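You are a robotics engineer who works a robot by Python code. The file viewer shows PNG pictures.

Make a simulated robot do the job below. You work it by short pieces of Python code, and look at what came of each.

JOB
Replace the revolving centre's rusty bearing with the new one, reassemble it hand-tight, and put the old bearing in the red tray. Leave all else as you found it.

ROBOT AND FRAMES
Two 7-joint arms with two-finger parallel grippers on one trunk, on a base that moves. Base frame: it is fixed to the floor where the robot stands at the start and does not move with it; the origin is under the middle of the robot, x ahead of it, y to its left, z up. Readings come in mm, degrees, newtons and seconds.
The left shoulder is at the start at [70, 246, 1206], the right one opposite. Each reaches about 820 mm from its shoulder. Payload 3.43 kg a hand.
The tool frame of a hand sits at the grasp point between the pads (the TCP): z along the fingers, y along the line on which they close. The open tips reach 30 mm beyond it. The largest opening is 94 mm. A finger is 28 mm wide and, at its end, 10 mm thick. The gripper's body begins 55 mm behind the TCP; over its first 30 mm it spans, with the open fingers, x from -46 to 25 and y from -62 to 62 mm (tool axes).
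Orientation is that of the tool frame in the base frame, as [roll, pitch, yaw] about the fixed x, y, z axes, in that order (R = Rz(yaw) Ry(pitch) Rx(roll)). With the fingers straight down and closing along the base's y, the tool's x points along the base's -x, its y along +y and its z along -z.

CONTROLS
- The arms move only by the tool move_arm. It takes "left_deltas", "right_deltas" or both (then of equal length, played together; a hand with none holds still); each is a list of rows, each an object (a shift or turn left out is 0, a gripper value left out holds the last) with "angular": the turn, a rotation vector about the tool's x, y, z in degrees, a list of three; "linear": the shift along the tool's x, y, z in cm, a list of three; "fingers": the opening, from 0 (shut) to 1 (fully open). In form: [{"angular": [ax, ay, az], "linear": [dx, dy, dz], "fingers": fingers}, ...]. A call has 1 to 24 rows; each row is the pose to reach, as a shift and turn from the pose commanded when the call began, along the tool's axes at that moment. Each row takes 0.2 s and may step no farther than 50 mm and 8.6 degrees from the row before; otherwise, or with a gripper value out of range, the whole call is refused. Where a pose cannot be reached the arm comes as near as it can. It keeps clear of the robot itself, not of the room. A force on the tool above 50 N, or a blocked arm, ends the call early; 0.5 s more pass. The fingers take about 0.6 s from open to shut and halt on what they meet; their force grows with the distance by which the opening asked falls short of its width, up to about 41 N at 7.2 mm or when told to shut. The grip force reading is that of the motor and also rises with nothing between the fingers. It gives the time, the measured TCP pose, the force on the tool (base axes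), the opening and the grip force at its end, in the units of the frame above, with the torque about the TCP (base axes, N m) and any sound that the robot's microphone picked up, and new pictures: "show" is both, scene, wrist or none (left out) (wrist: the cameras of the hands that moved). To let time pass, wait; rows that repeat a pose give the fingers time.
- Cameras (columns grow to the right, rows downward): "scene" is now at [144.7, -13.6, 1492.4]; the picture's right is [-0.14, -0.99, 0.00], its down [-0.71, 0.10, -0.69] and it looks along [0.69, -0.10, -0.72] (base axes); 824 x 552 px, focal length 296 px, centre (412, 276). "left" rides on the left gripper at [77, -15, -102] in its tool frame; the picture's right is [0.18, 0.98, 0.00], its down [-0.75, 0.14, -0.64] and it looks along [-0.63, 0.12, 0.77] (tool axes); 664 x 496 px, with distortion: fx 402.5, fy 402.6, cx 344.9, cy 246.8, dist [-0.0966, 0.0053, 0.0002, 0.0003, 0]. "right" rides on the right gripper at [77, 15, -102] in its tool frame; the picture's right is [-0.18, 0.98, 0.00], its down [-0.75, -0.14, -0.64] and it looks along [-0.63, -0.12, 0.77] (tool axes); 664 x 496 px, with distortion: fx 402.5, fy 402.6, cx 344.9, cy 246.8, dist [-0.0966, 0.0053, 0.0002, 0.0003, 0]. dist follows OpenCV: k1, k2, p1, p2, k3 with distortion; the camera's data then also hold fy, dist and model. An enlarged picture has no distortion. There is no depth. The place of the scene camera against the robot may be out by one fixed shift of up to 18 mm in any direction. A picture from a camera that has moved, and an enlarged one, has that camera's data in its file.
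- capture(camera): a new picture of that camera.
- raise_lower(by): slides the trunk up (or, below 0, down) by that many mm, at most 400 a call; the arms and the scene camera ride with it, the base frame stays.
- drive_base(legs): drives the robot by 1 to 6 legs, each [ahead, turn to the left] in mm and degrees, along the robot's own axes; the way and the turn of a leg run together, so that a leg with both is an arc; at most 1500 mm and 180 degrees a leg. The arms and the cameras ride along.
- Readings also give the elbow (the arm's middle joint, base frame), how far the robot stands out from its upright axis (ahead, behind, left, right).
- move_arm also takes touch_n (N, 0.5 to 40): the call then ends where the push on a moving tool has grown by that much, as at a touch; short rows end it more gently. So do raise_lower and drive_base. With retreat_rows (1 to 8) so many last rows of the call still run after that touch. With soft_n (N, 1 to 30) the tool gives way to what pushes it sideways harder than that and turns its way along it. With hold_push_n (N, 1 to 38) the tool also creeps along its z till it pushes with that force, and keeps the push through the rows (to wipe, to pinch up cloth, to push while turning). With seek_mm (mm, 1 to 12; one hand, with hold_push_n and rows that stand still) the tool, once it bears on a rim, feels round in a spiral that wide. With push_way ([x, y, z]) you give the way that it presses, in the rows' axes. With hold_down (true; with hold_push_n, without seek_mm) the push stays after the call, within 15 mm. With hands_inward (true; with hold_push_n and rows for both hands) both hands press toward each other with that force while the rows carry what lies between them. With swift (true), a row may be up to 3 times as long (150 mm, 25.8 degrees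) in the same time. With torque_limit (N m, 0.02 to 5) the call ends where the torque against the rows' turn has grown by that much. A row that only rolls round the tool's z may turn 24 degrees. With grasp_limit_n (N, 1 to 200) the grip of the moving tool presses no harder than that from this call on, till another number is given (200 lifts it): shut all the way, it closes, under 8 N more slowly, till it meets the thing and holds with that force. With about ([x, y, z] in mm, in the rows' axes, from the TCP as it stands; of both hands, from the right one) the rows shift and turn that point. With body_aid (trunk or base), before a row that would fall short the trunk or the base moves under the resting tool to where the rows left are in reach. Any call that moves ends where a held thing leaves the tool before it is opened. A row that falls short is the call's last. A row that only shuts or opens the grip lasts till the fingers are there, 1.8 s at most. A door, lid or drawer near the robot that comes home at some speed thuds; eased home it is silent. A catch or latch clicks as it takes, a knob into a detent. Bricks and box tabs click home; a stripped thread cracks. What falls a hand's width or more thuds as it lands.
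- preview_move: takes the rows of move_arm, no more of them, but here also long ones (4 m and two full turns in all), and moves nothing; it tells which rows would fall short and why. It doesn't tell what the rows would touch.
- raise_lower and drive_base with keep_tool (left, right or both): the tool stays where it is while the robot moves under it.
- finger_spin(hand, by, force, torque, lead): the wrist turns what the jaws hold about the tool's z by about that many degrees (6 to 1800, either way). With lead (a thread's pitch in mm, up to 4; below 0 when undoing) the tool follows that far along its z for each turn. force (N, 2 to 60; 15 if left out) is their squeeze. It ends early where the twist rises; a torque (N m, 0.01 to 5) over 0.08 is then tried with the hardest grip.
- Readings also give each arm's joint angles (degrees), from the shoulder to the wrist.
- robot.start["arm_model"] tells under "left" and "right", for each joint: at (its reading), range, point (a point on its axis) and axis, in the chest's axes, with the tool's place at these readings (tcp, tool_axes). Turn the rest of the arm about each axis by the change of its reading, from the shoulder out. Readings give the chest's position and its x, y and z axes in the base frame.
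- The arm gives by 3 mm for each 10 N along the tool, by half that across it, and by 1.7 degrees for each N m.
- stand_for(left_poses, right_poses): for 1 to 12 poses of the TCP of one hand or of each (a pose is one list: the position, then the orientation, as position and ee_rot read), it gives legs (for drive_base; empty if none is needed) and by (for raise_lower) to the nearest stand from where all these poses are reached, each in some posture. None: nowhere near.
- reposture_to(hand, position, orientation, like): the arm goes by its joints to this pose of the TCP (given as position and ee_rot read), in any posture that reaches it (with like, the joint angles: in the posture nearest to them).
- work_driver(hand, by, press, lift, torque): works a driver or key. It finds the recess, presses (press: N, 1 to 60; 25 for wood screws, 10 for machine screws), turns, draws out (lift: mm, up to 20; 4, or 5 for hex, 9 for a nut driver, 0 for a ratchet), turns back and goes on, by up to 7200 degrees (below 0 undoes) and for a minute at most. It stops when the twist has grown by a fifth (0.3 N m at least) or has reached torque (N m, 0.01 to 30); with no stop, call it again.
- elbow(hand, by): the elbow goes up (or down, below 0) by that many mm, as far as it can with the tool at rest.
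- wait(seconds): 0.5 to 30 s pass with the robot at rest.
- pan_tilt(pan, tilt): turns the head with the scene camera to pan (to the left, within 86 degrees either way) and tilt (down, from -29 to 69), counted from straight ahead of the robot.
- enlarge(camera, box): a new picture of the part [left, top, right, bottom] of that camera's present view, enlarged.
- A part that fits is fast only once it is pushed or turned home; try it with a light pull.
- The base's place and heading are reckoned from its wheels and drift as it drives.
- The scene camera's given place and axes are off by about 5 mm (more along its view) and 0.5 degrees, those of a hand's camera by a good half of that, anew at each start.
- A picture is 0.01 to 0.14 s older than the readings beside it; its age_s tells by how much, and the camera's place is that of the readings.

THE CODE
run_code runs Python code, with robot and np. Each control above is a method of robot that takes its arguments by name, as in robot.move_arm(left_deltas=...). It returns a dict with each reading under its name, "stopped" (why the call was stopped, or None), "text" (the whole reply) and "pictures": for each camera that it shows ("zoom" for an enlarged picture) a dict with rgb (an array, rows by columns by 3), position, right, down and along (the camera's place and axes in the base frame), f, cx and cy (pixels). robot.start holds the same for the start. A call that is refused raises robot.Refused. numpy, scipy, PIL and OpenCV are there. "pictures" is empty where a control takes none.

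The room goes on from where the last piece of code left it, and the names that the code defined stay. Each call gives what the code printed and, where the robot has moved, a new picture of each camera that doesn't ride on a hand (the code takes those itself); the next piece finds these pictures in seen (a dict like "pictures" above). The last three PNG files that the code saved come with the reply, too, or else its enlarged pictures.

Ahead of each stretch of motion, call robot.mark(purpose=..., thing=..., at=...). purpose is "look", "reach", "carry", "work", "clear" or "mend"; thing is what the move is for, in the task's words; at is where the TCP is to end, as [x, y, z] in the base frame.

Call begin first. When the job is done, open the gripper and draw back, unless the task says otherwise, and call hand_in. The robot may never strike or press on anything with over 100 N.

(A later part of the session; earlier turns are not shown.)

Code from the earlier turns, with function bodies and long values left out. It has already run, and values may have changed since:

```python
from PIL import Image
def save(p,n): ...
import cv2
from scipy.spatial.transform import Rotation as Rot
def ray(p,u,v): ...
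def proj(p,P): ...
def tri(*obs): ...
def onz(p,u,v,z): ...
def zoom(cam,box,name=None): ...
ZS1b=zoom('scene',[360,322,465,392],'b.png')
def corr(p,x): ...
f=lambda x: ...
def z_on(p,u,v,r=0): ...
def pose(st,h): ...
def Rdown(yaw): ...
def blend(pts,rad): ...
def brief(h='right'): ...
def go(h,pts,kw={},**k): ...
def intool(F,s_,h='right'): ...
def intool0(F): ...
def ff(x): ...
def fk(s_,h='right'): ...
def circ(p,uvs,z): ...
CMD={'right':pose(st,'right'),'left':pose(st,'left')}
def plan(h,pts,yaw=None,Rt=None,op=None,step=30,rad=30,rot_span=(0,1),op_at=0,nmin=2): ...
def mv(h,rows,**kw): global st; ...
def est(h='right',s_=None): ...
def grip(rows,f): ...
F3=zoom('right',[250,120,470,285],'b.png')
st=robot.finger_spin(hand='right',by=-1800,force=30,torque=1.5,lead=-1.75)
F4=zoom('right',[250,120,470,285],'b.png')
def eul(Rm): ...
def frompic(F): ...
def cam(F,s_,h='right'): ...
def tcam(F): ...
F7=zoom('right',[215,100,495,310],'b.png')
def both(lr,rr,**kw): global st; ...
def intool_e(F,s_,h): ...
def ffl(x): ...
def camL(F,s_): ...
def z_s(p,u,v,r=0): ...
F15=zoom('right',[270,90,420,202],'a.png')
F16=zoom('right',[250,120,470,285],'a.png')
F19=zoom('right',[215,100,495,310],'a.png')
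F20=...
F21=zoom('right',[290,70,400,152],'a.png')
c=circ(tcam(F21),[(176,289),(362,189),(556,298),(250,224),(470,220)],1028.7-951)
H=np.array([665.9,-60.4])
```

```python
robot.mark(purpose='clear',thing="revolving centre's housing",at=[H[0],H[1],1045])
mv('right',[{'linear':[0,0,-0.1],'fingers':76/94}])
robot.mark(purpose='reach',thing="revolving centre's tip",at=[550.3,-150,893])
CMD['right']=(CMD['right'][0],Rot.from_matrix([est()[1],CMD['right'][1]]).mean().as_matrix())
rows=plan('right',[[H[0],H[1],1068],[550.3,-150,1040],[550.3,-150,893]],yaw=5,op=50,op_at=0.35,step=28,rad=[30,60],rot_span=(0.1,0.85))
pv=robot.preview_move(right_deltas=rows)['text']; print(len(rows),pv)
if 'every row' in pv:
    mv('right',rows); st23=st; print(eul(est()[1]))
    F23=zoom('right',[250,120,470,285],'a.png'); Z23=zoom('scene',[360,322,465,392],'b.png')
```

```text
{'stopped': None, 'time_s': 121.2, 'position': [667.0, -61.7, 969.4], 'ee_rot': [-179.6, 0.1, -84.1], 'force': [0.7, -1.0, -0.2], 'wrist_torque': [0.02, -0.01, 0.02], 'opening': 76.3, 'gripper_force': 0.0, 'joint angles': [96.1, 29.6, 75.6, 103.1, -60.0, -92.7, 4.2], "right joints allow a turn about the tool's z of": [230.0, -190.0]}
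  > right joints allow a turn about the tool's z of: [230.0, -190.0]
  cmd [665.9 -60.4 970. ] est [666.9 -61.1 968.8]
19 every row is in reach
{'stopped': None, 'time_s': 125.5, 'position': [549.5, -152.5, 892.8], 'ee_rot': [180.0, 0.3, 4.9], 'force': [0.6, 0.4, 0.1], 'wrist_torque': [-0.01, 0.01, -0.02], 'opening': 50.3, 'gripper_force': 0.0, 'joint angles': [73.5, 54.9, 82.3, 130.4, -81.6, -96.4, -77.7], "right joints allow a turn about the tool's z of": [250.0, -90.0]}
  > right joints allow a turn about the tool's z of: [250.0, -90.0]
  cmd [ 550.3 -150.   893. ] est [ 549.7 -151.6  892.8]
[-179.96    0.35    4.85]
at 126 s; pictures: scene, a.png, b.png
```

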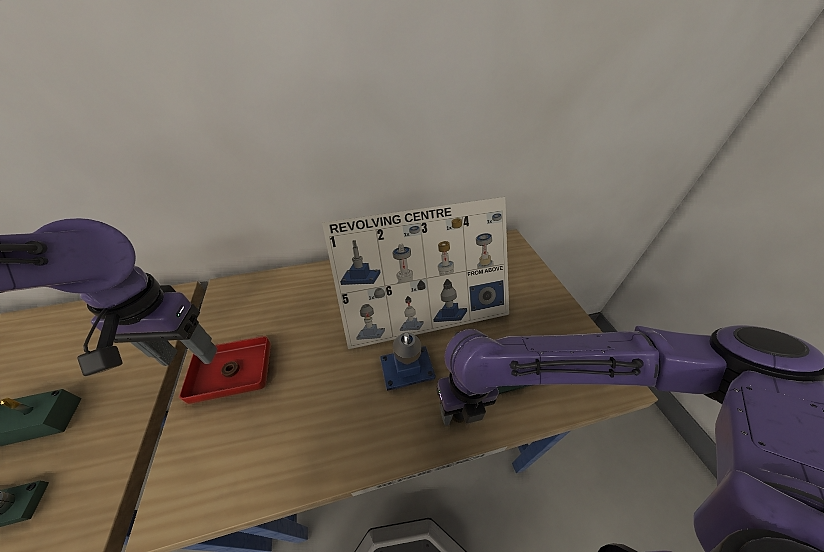

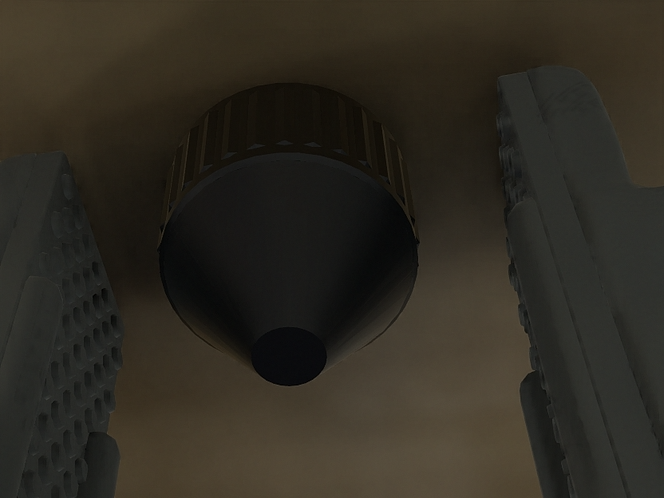

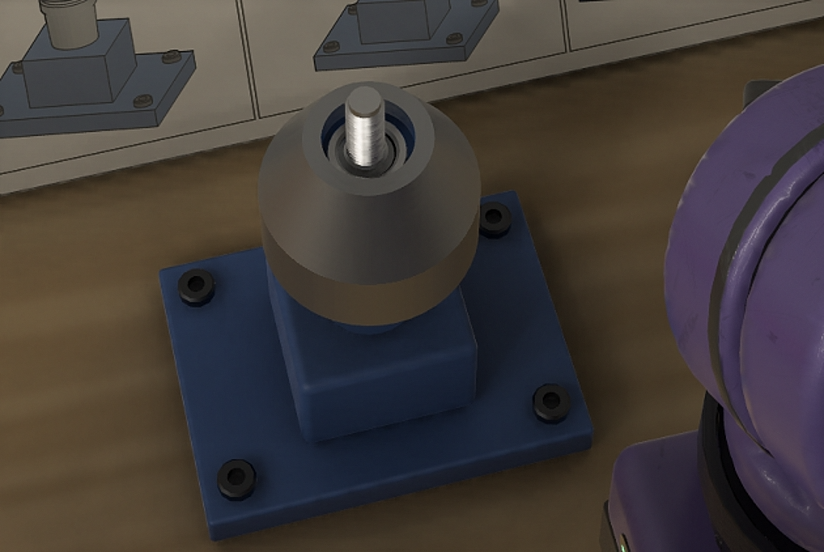

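```python
d=onz(tcam(F23),289,356,-0.7)-onz(tcam(F23),297,366,-0.7); print(d)
row={'linear':[d[0]/10,d[1]/10,0]}
mv('right',[{**row,'fingers':38/94},{**row,'fingers':0}])
F24=zoom('right',[250,120,470,285],'a.png')
if st['right_opening']>27:
    robot.mark(purpose='carry',thing="revolving centre's tip",at=[666.3,-59.6,1022])
    rows=plan('right',[[CMD['right'][0][0],CMD['right'][0][1],1058],[666.2,-59.4,1072],[666.2,-59.4,1040]],step=28,rad=[55,22])
    pv=robot.preview_move(right_deltas=rows)['text']; print(len(rows),pv)
    if 'every row' in pv:
        mv('right',rows); st25=st; print(eul(est()[1]))
        F25=zoom('right',[250,120,470,285],'a.png');F25b=zoom('right',[260,70,430,197],'b.png'); Z25=zoom('scene',[360,300,485,392],'c.png')
```

```text
[ 1.5 -0.6  0. ]
{'stopped': None, 'time_s': 126.6, 'position': [551.1, -151.8, 893.0], 'ee_rot': [180.0, 0.3, 5.0], 'force': [0.1, -0.6, 0.5], 'wrist_torque': [-0.04, -0.02, 0.03], 'opening': 29.0, 'gripper_force': 41.0, 'joint angles': [73.7, 54.6, 82.2, 129.9, -81.4, -96.4, -78.0], "right joints allow a turn about the tool's z of": [250.0, -90.0]}
  > right joints allow a turn about the tool's z of: [250.0, -90.0]
  cmd [ 551.7 -149.3  893. ] est [ 551.6 -151.2  892.6]
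15 every row is in reach
{'stopped': None, 'time_s': 130.1, 'position': [667.2, -61.0, 1040.3], 'ee_rot': [180.0, 0.3, 5.0], 'force': [0.0, -1.4, -2.0], 'wrist_torque': [0.0, -0.01, 0.01], 'opening': 29.0, 'gripper_force': 40.9, 'joint angles': [92.5, 30.9, 90.9, 103.0, -50.6, -112.0, -76.3], "right joints allow a turn about the tool's z of": [320.0, -120.0]}
  > right joints allow a turn about the tool's z of: [320.0, -120.0]
  cmd [ 666.2  -59.4 1040. ] est [ 667.2  -60.6 1040.2]
[180.     0.29   5.02]
at 130 s; pictures: scene, a.png, b.png, c.png
```

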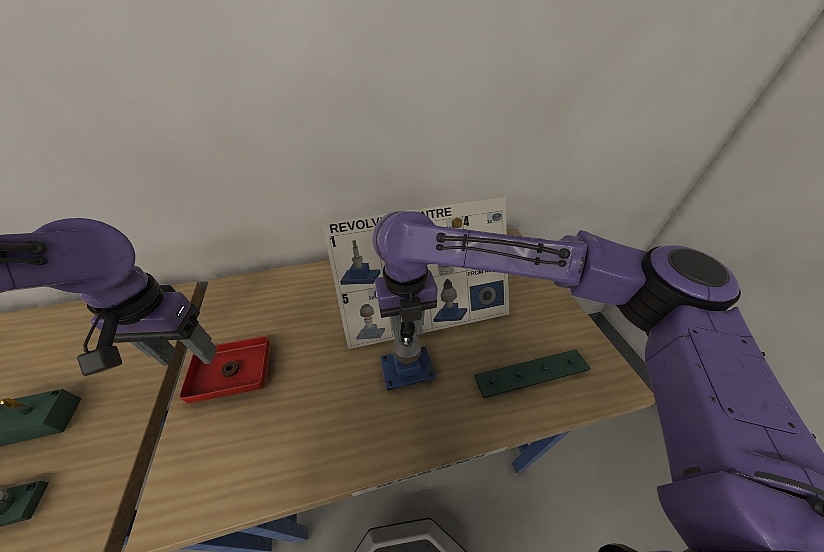

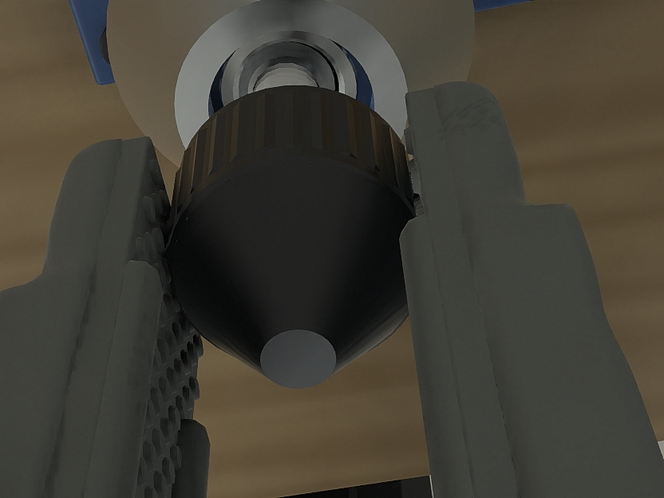

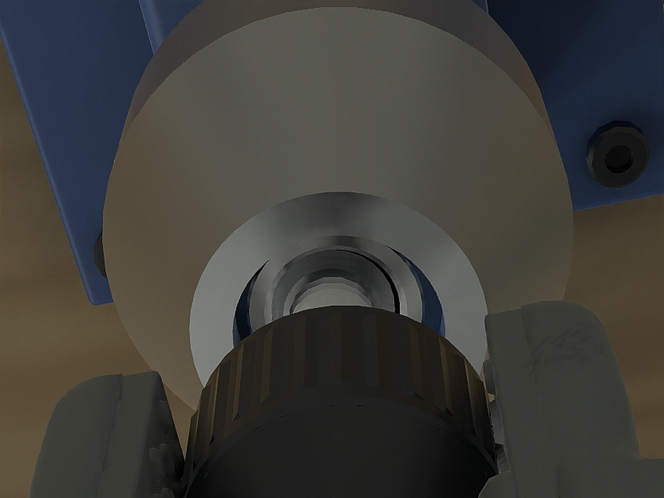

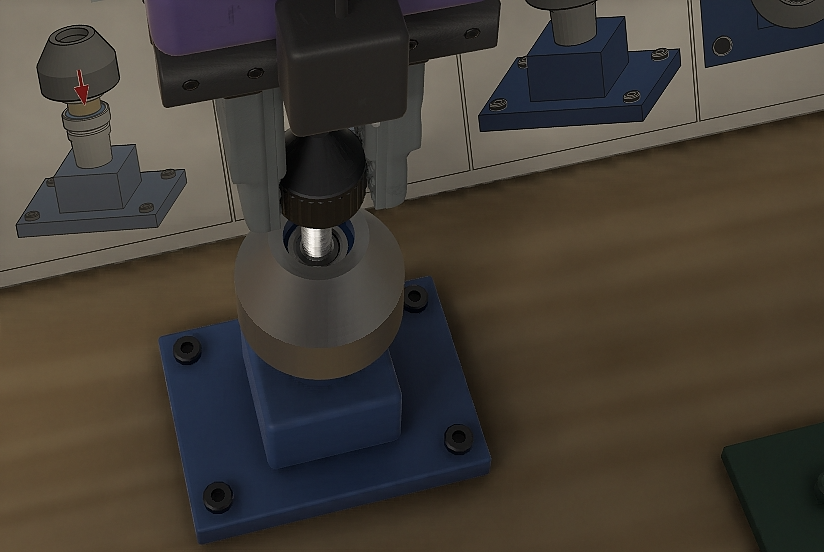

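```python
F26=zoom('right',[305,110,390,174],'a.png')
print('tip top',onz(tcam(F25),298,359,-1))
for zz in (66,67,68): print('ring',zz,circ(tcam(F25b),[(271,312),(335,249),(399,310),(380,267)],zz))
for zz in (58,59,60): print('htop',zz,circ(tcam(F25b),[(190,325),(338,192),(487,315)],zz))
for zz in (32,33,34): print('tip bottom',zz,onz(tcam(F25),296,86,zz),onz(tcam(F4),296,91,zz),onz(tcam(F3),298,97,zz))
print('ring F16',circ(tcam(F16),[(238,260),(300,210),(361,258)],22.7))
```

```text
tip top [ 1.4  0.5 -1. ]
ring 66 (array([-0.18, -1.26]), np.float64(14.94), 0.02)
ring 67 (array([-0.66, -1.35]), np.float64(15.03), 0.02)
ring 68 (array([-1.14, -1.45]), np.float64(15.12), 0.02)
htop 58 (array([ 0.34, -0.67]), np.float64(33.41), 0.0)
htop 59 (array([-0.16, -0.77]), np.float64(33.62), 0.0)
htop 60 (array([-0.66, -0.86]), np.float64(33.83), 0.0)
tip bottom 32 [16.2  2.9 32. ] [15.6  2.8 32. ] [14.8  2.9 32. ]
tip bottom 33 [15.7  2.8 33. ] [15.1  2.7 33. ] [14.3  2.8 33. ]
tip bottom 34 [15.3  2.7 34. ] [14.6  2.6 34. ] [13.8  2.7 34. ]
ring F16 (array([-2.42, -0.02]), np.float64(15.06), 0.0)
at 130 s; pictures: a.png
```

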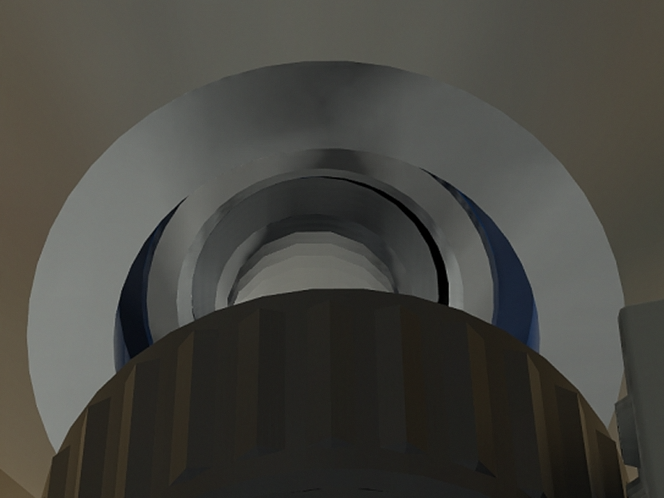

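```python
CMD['right']=(CMD['right'][0],est()[1])
T=CMD['right'][0][:2]+[-1.6,1.4]
mv('right',plan('right',[[T[0],T[1],1036],[T[0],T[1],1017]],yaw=5,step=3,rad=2,rot_span=(0,0.25)),touch_n=5)
print(eul(est()[1]))
st27=st; F27=zoom('right',[250,120,470,285],'a.png'); Z27=zoom('scene',[360,300,485,392],'b.png')
```

```text
{'stopped': "stopped in row 10 (right hand): the force on the tool changed by as much as was asked; the commanded pose now lies on the row's line, as far along as the tool got", 'time_s': 132.6, 'position': [665.6, -59.8, 1022.3], 'ee_rot': [179.8, -0.2, 4.8], 'force': [2.6, 0.4, -2.0], 'wrist_torque': [-0.04, -0.05, 0.04], 'opening': 29.0, 'gripper_force': 40.8, 'joint angles': [91.1, 30.9, 89.6, 103.8, -54.0, -109.6, -76.7], "right joints allow a turn about the tool's z of": [320.0, -120.0]}
  > right joints allow a turn about the tool's z of: [320.0, -120.0]
  > stopped in row 10 (right hand): the force on the tool changed by as much as was asked; the commanded pose now lies on the row's line, as far along as the tool got
  cmd [ 664.6  -58.  1017. ] est [ 665.4  -59.4 1022.3]
[179.77  -0.21   4.89]
at 133 s; pictures: scene, a.png, b.png
```

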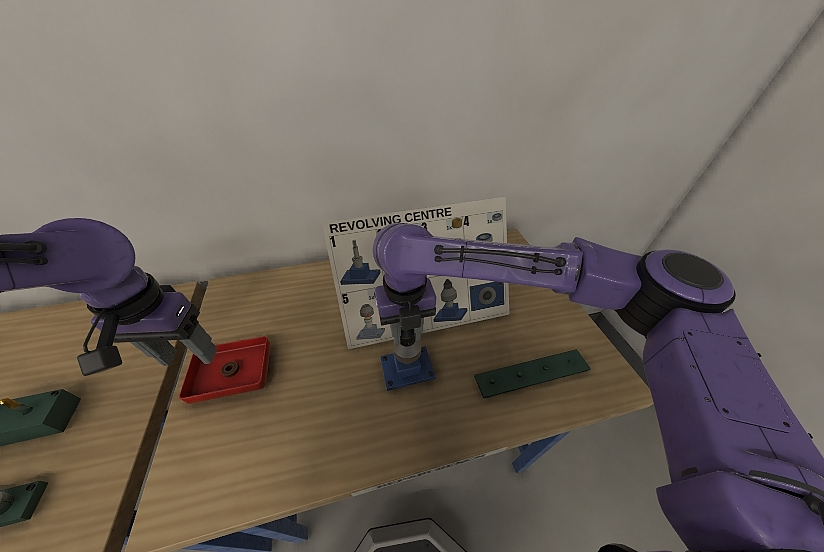

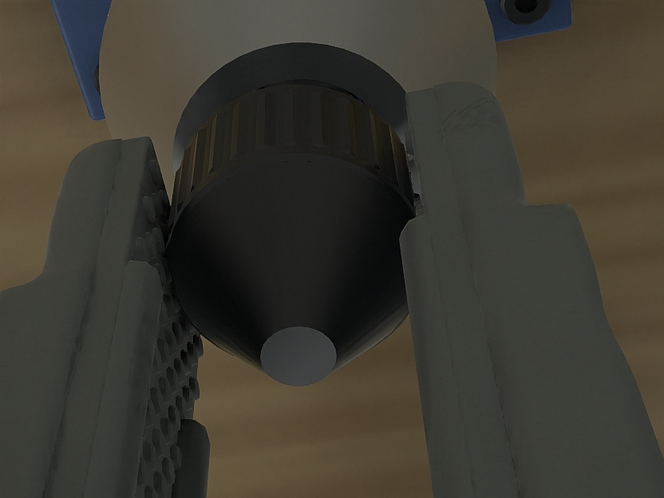

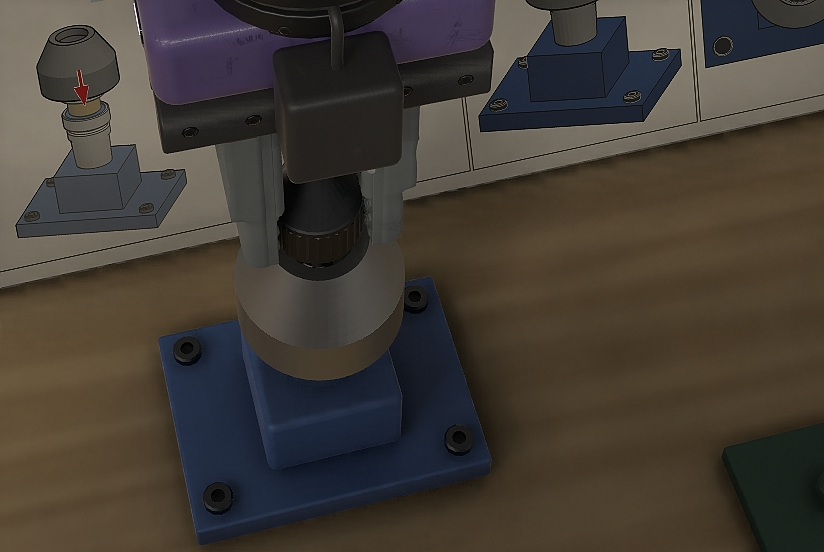

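```python
robot.mark(purpose='work',thing="revolving centre's tip",at=[666.3,-59.6,1016])
CMD['right']=(np.r_[T,1022.3],CMD['right'][1])
angs=[8,22,42,64,86,108,130,152,174,196,218,233,240]
rows=[{'angular':[0,0,a]} for a in angs]
print(robot.preview_move(right_deltas=rows)['text'])
p0,R0_=CMD['right']; ab=np.array([1.1,0,0])
mv('right',rows,hold_push_n=5,torque_limit=0.4,about=ab.tolist())
AXC=(p0+R0_@ab)[:2]; print(AXC,eul(est()[1]))
st28=st; F28=zoom('right',[250,120,470,285],'a.png'); Z28=zoom('scene',[360,300,485,392],'b.png')
```

```text
every row is in reach
{'stopped': None, 'time_s': 135.7, 'position': [666.6, -59.4, 1022.2], 'ee_rot': [-180.0, 0.1, 124.9], 'force': [0.2, -0.7, 2.3], 'wrist_torque': [-0.02, 0.02, 0.01], 'opening': 29.0, 'gripper_force': 40.7, 'joint angles': [138.9, 5.7, 35.8, 103.4, -20.6, -57.9, 121.5], "right joints allow a turn about the tool's z of": [80.0, -360.0]}
  > right joints allow a turn about the tool's z of: [80.0, -360.0]
  cmd [ 664.6  -58.  1022.3] est [ 666.7  -59.7 1021.3]
[665.69628349 -57.90445369] [-1.7997e+02  1.5000e-01  1.2492e+02]
at 136 s; pictures: scene, a.png, b.png
```

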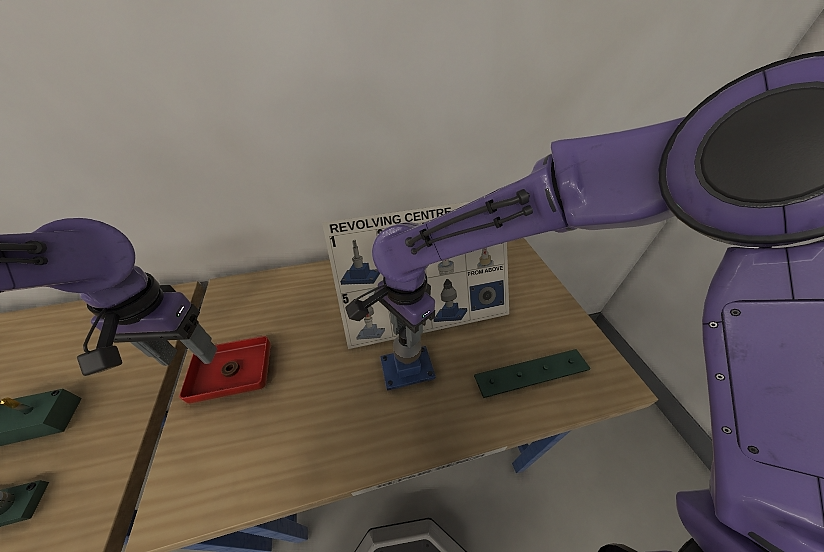

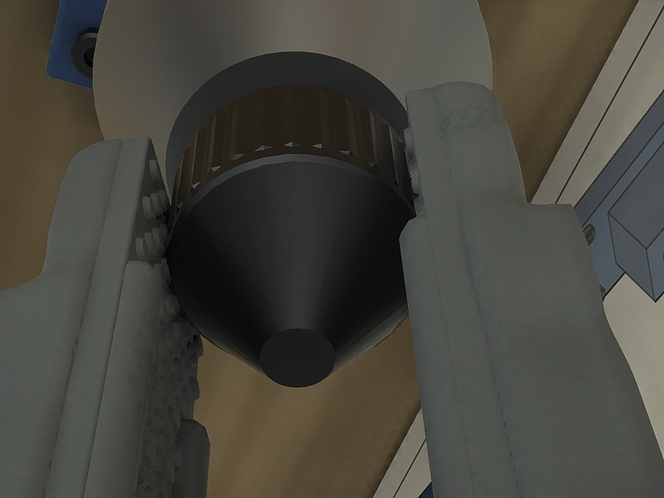

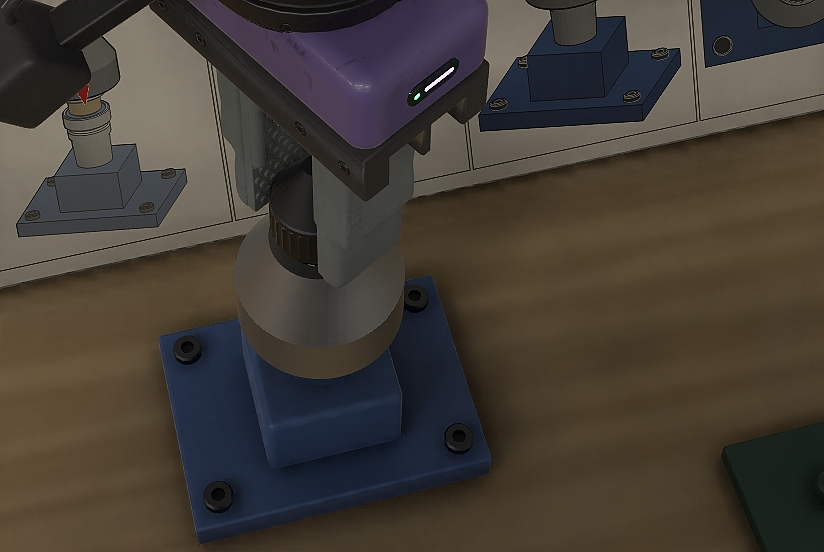

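```python
lin=[0.09,0,-0.08]
rows=[{'fingers':39/94},{'linear':lin,'angular':[0,0,-8]}]+[{'linear':lin,'angular':[0,0,-a]} for a in (26,49,72,95,118,141,164,180)]
mv('right',rows)
if st['stopped'] is None:
    F29=zoom('right',[250,120,470,285],'c.png')
    st=robot.finger_spin(hand='right',by=1620,force=25,torque=0.9,lead=1.5); brief(); print(est()[0],eul(est()[1]))
    st30=st; F30=zoom('right',[250,120,470,285],'a.png'); Z30=zoom('scene',[360,300,485,392],'b.png')
```

```text
{'stopped': None, 'time_s': 138.9, 'position': [665.1, -59.8, 1021.0], 'ee_rot': [-179.9, 0.1, -54.9], 'force': [0.1, 1.3, 0.2], 'wrist_torque': [-0.01, -0.02, 0.04], 'opening': 39.0, 'gripper_force': 0.1, 'joint angles': [109.0, 28.1, 69.7, 103.5, -49.4, -90.1, -27.8], "right joints allow a turn about the tool's z of": [260.0, -180.0]}
  > right joints allow a turn about the tool's z of: [260.0, -180.0]
  cmd [ 664.1  -57.3 1023.1] est [ 666.2  -59.7 1020.2]
{'stopped': 'it turns too hard, or the strokes slip, at about 0.46 N m', 'time_s': 198.9, 'position': [665.6, -60.2, 1013.3], 'ee_rot': [-180.0, 0.0, 151.0], 'force': [0.1, -0.2, 0.8], 'mean force': [-0.41, 0.24, -0.2], 'wrist_torque': [0.0, -0.02, 0.03], 'opening': 45.3, 'gripper_force': 0.0, 'joint angles': [133.5, 10.9, 40.8, 103.4, -29.5, -61.5, 102.8]}
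  > fingers rolled: 1201.0
  > strokes: 9
  > stopped: it turns too hard, or the strokes slip, at about 0.46 N m
[ 666.02383587  -59.69843176 1013.88666312] [-1.8000e+02 -4.0000e-02  1.5101e+02]
at 199 s; pictures: scene, c.png, a.png, b.png
```

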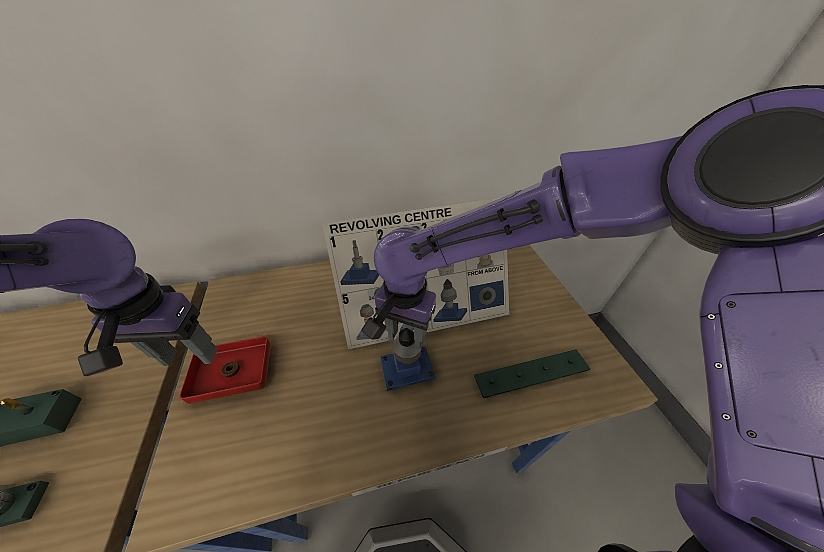

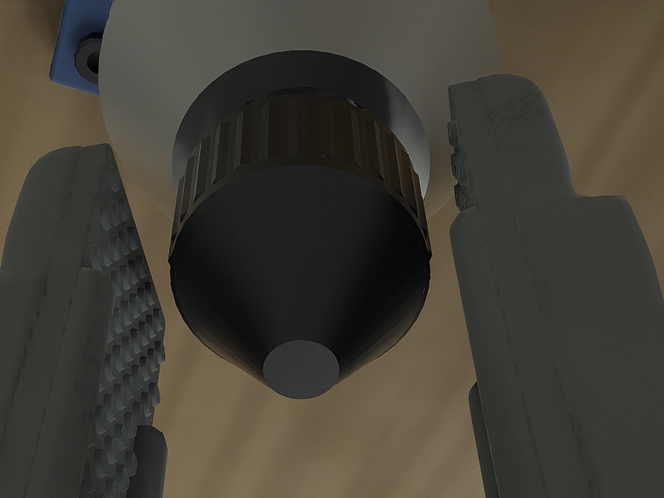

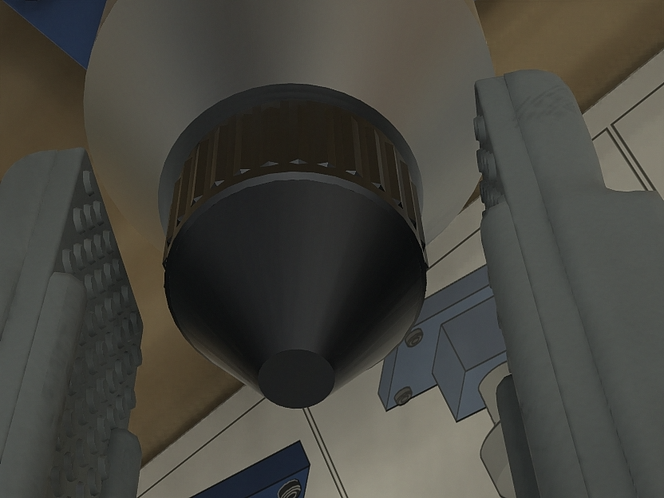

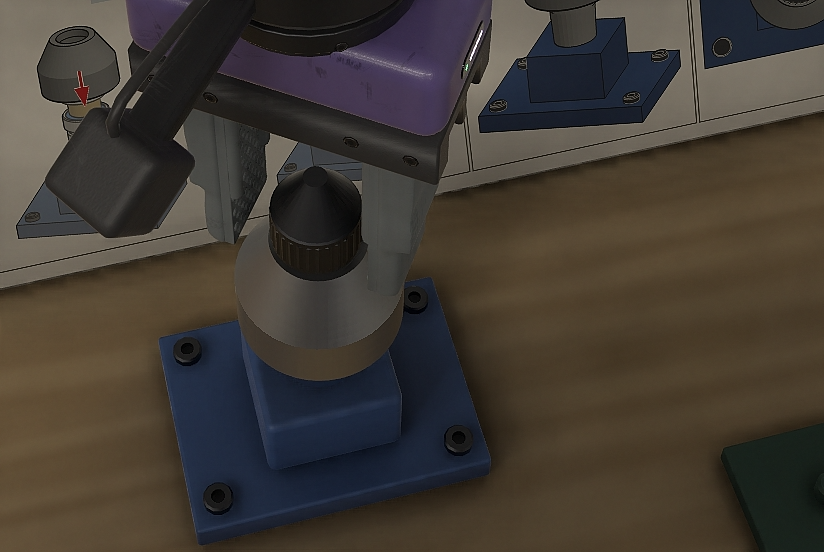

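```python
Z31=zoom('scene',[360,322,465,392])
a=np.asarray(ZS1b['rgb'])[20:552,150:610]; b=np.asarray(Z31['rgb'])[20:552,150:610]
im=np.hstack([a,b]).astype(float); im=(255*(im/255)**0.65).astype('uint8'); Image.fromarray(cv2.resize(im,None,fx=1.5,fy=1.5,interpolation=cv2.INTER_CUBIC)).save('a.png')
def shift(A,B,u,v,r,s=12):
    g=lambda p:cv2.resize(cv2.cvtColor(np.asarray(p['rgb']).astype('uint8'),cv2.COLOR_RGB2GRAY),None,fx=4,fy=4,interpolation=cv2.INTER_CUBIC)
    t=g(A)[4*(v-r):4*(v+r),4*(u-r):4*(u+r)]; w=g(B)[4*(v-r-s):4*(v+r+s),4*(u-r-s):4*(u+r+s)]
    m=cv2.matchTemplate(w,t,cv2.TM_CCOEFF_NORMED); _,mx,_,l=cv2.minMaxLoc(m); return np.array(l)/4-s,round(mx,2)
for n,uv in dict(tip=(365,58,20),NL=(236,478,25),NR=(553,401,25),FL=(195,284,25),hous=(370,310,25)).items(): print(n,shift(ZS1b,Z31,*uv))
im=np.hstack([F3['rgb'][:,120:480],F30['rgb'][:,120:480]]).astype(float); Image.fromarray((255*(im/255)**0.6).astype('uint8')).save('b.png')
```

```text
tip (array([-0.25,  2.75]), 0.97)
NL (array([0.5 , 0.25]), 0.98)
NR (array([-1.25,  0.75]), 0.97)
FL (array([1.  , 1.75]), 0.98)
hous (array([1.75, 0.5 ]), 0.99)
at 199 s; pictures: a.png, b.png
```

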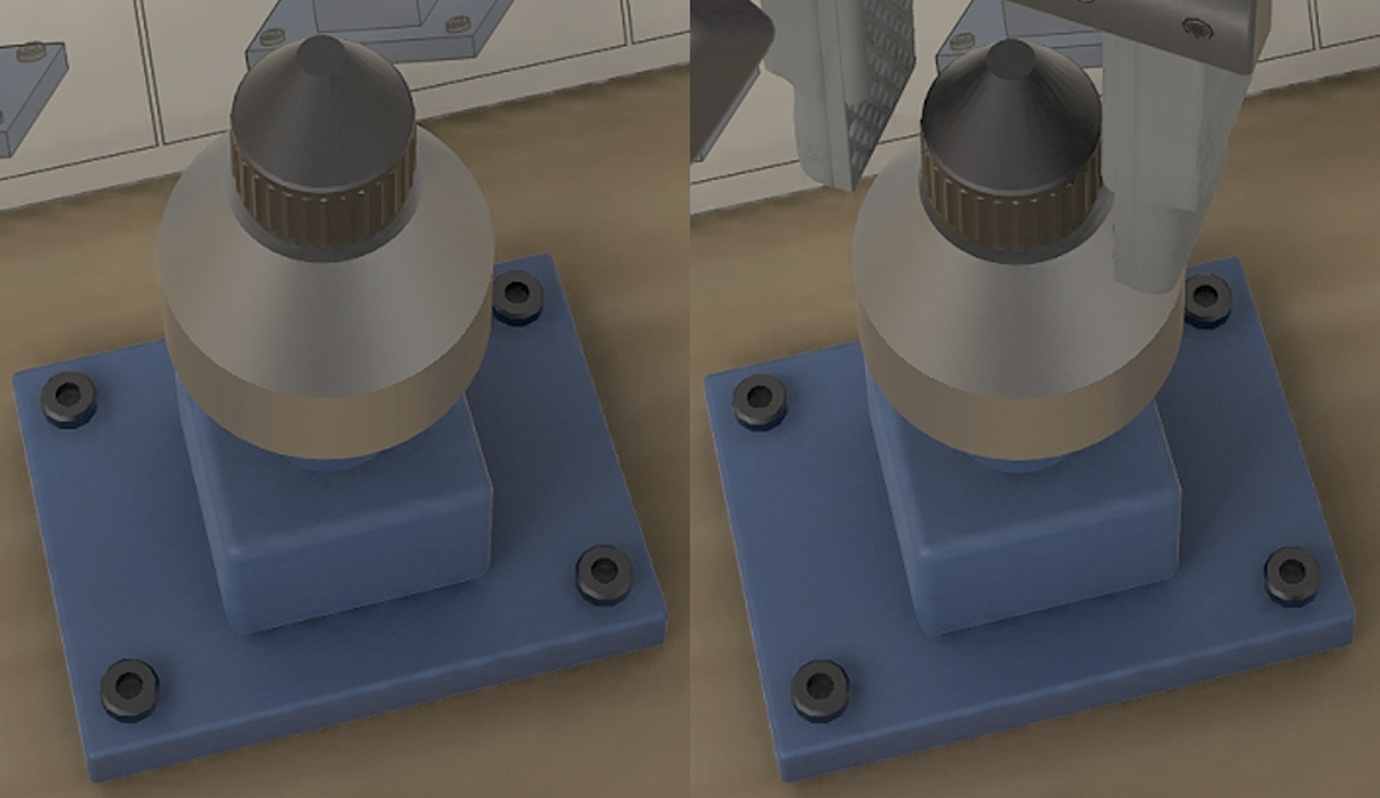

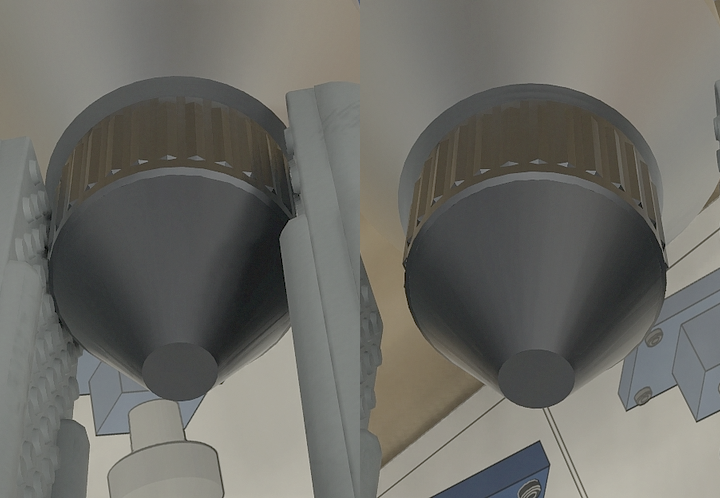

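```python
CMD['right']=est()
robot.mark(purpose='clear',thing="revolving centre",at=[590,-200,1110])
p=CMD['right'][0]
rows=plan('right',[[p[0],p[1],1092],[590,-200,1110]],yaw=180,op=94,op_at=0.05,step=30,rad=32,rot_span=(0.25,1))
mv('right',rows)
zoom('scene',[150,270,620,480],'a.png'); zoom('scene',[360,322,465,392],'b.png'); zoom('scene',[170,325,280,410],'c.png');
```

```text
{'stopped': None, 'time_s': 201.5, 'position': [589.1, -198.5, 1110.0], 'ee_rot': [-179.9, 0.4, -179.9], 'force': [0.7, -0.4, -0.5], 'wrist_torque': [0.04, 0.03, 0.03], 'opening': 94.1, 'gripper_force': 0.1, 'joint angles': [155.6, 47.3, 37.2, 127.4, -31.2, -84.8, 78.8], "right joints allow a turn about the tool's z of": [110.0, -310.0]}
  > right joints allow a turn about the tool's z of: [110.0, -310.0]
  cmd [ 590. -200. 1110.] est [ 589.8 -198.4 1109.4]
at 202 s; pictures: scene, a.png, b.png, c.png
```

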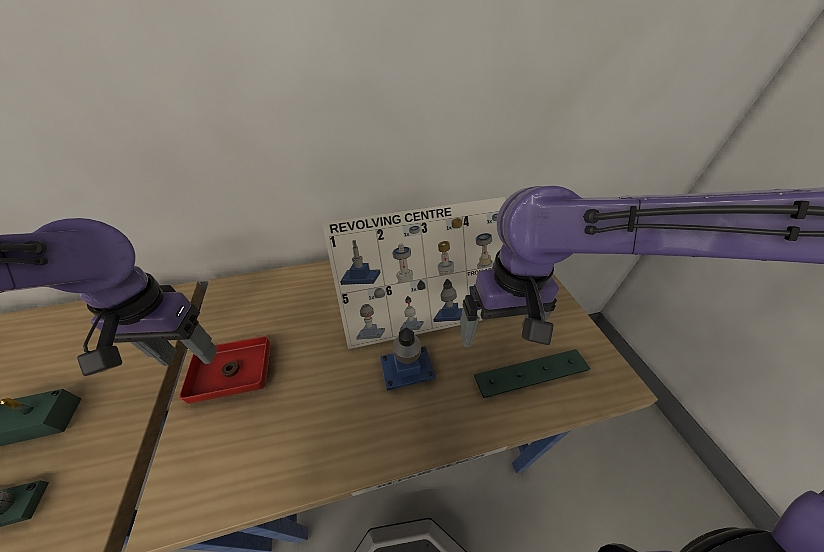

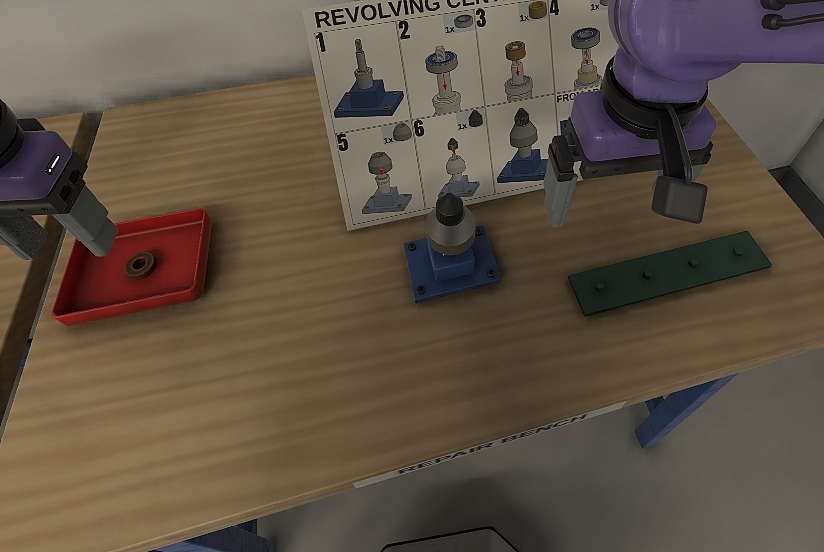

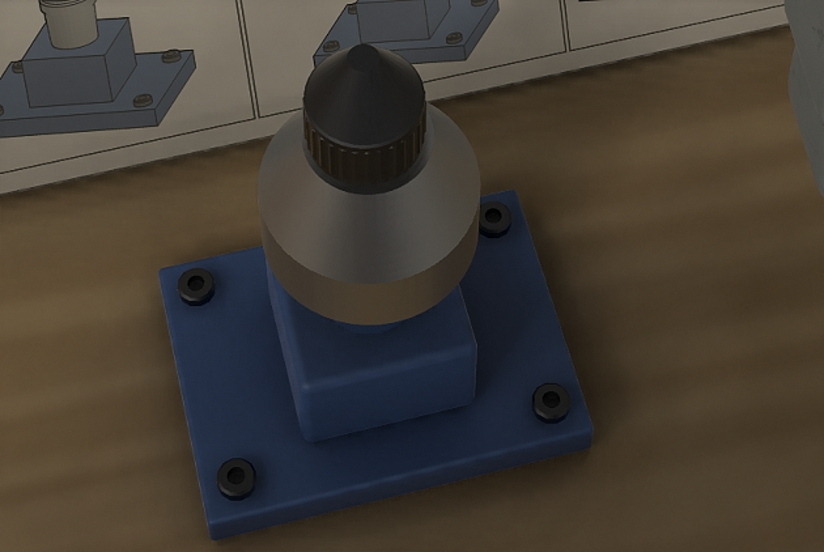

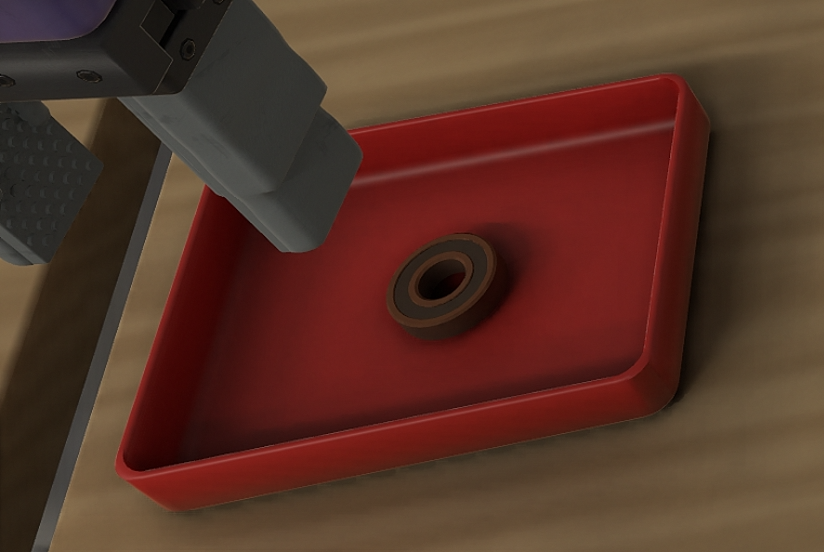

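Request:
hand_in()

```text
Handed in.
```

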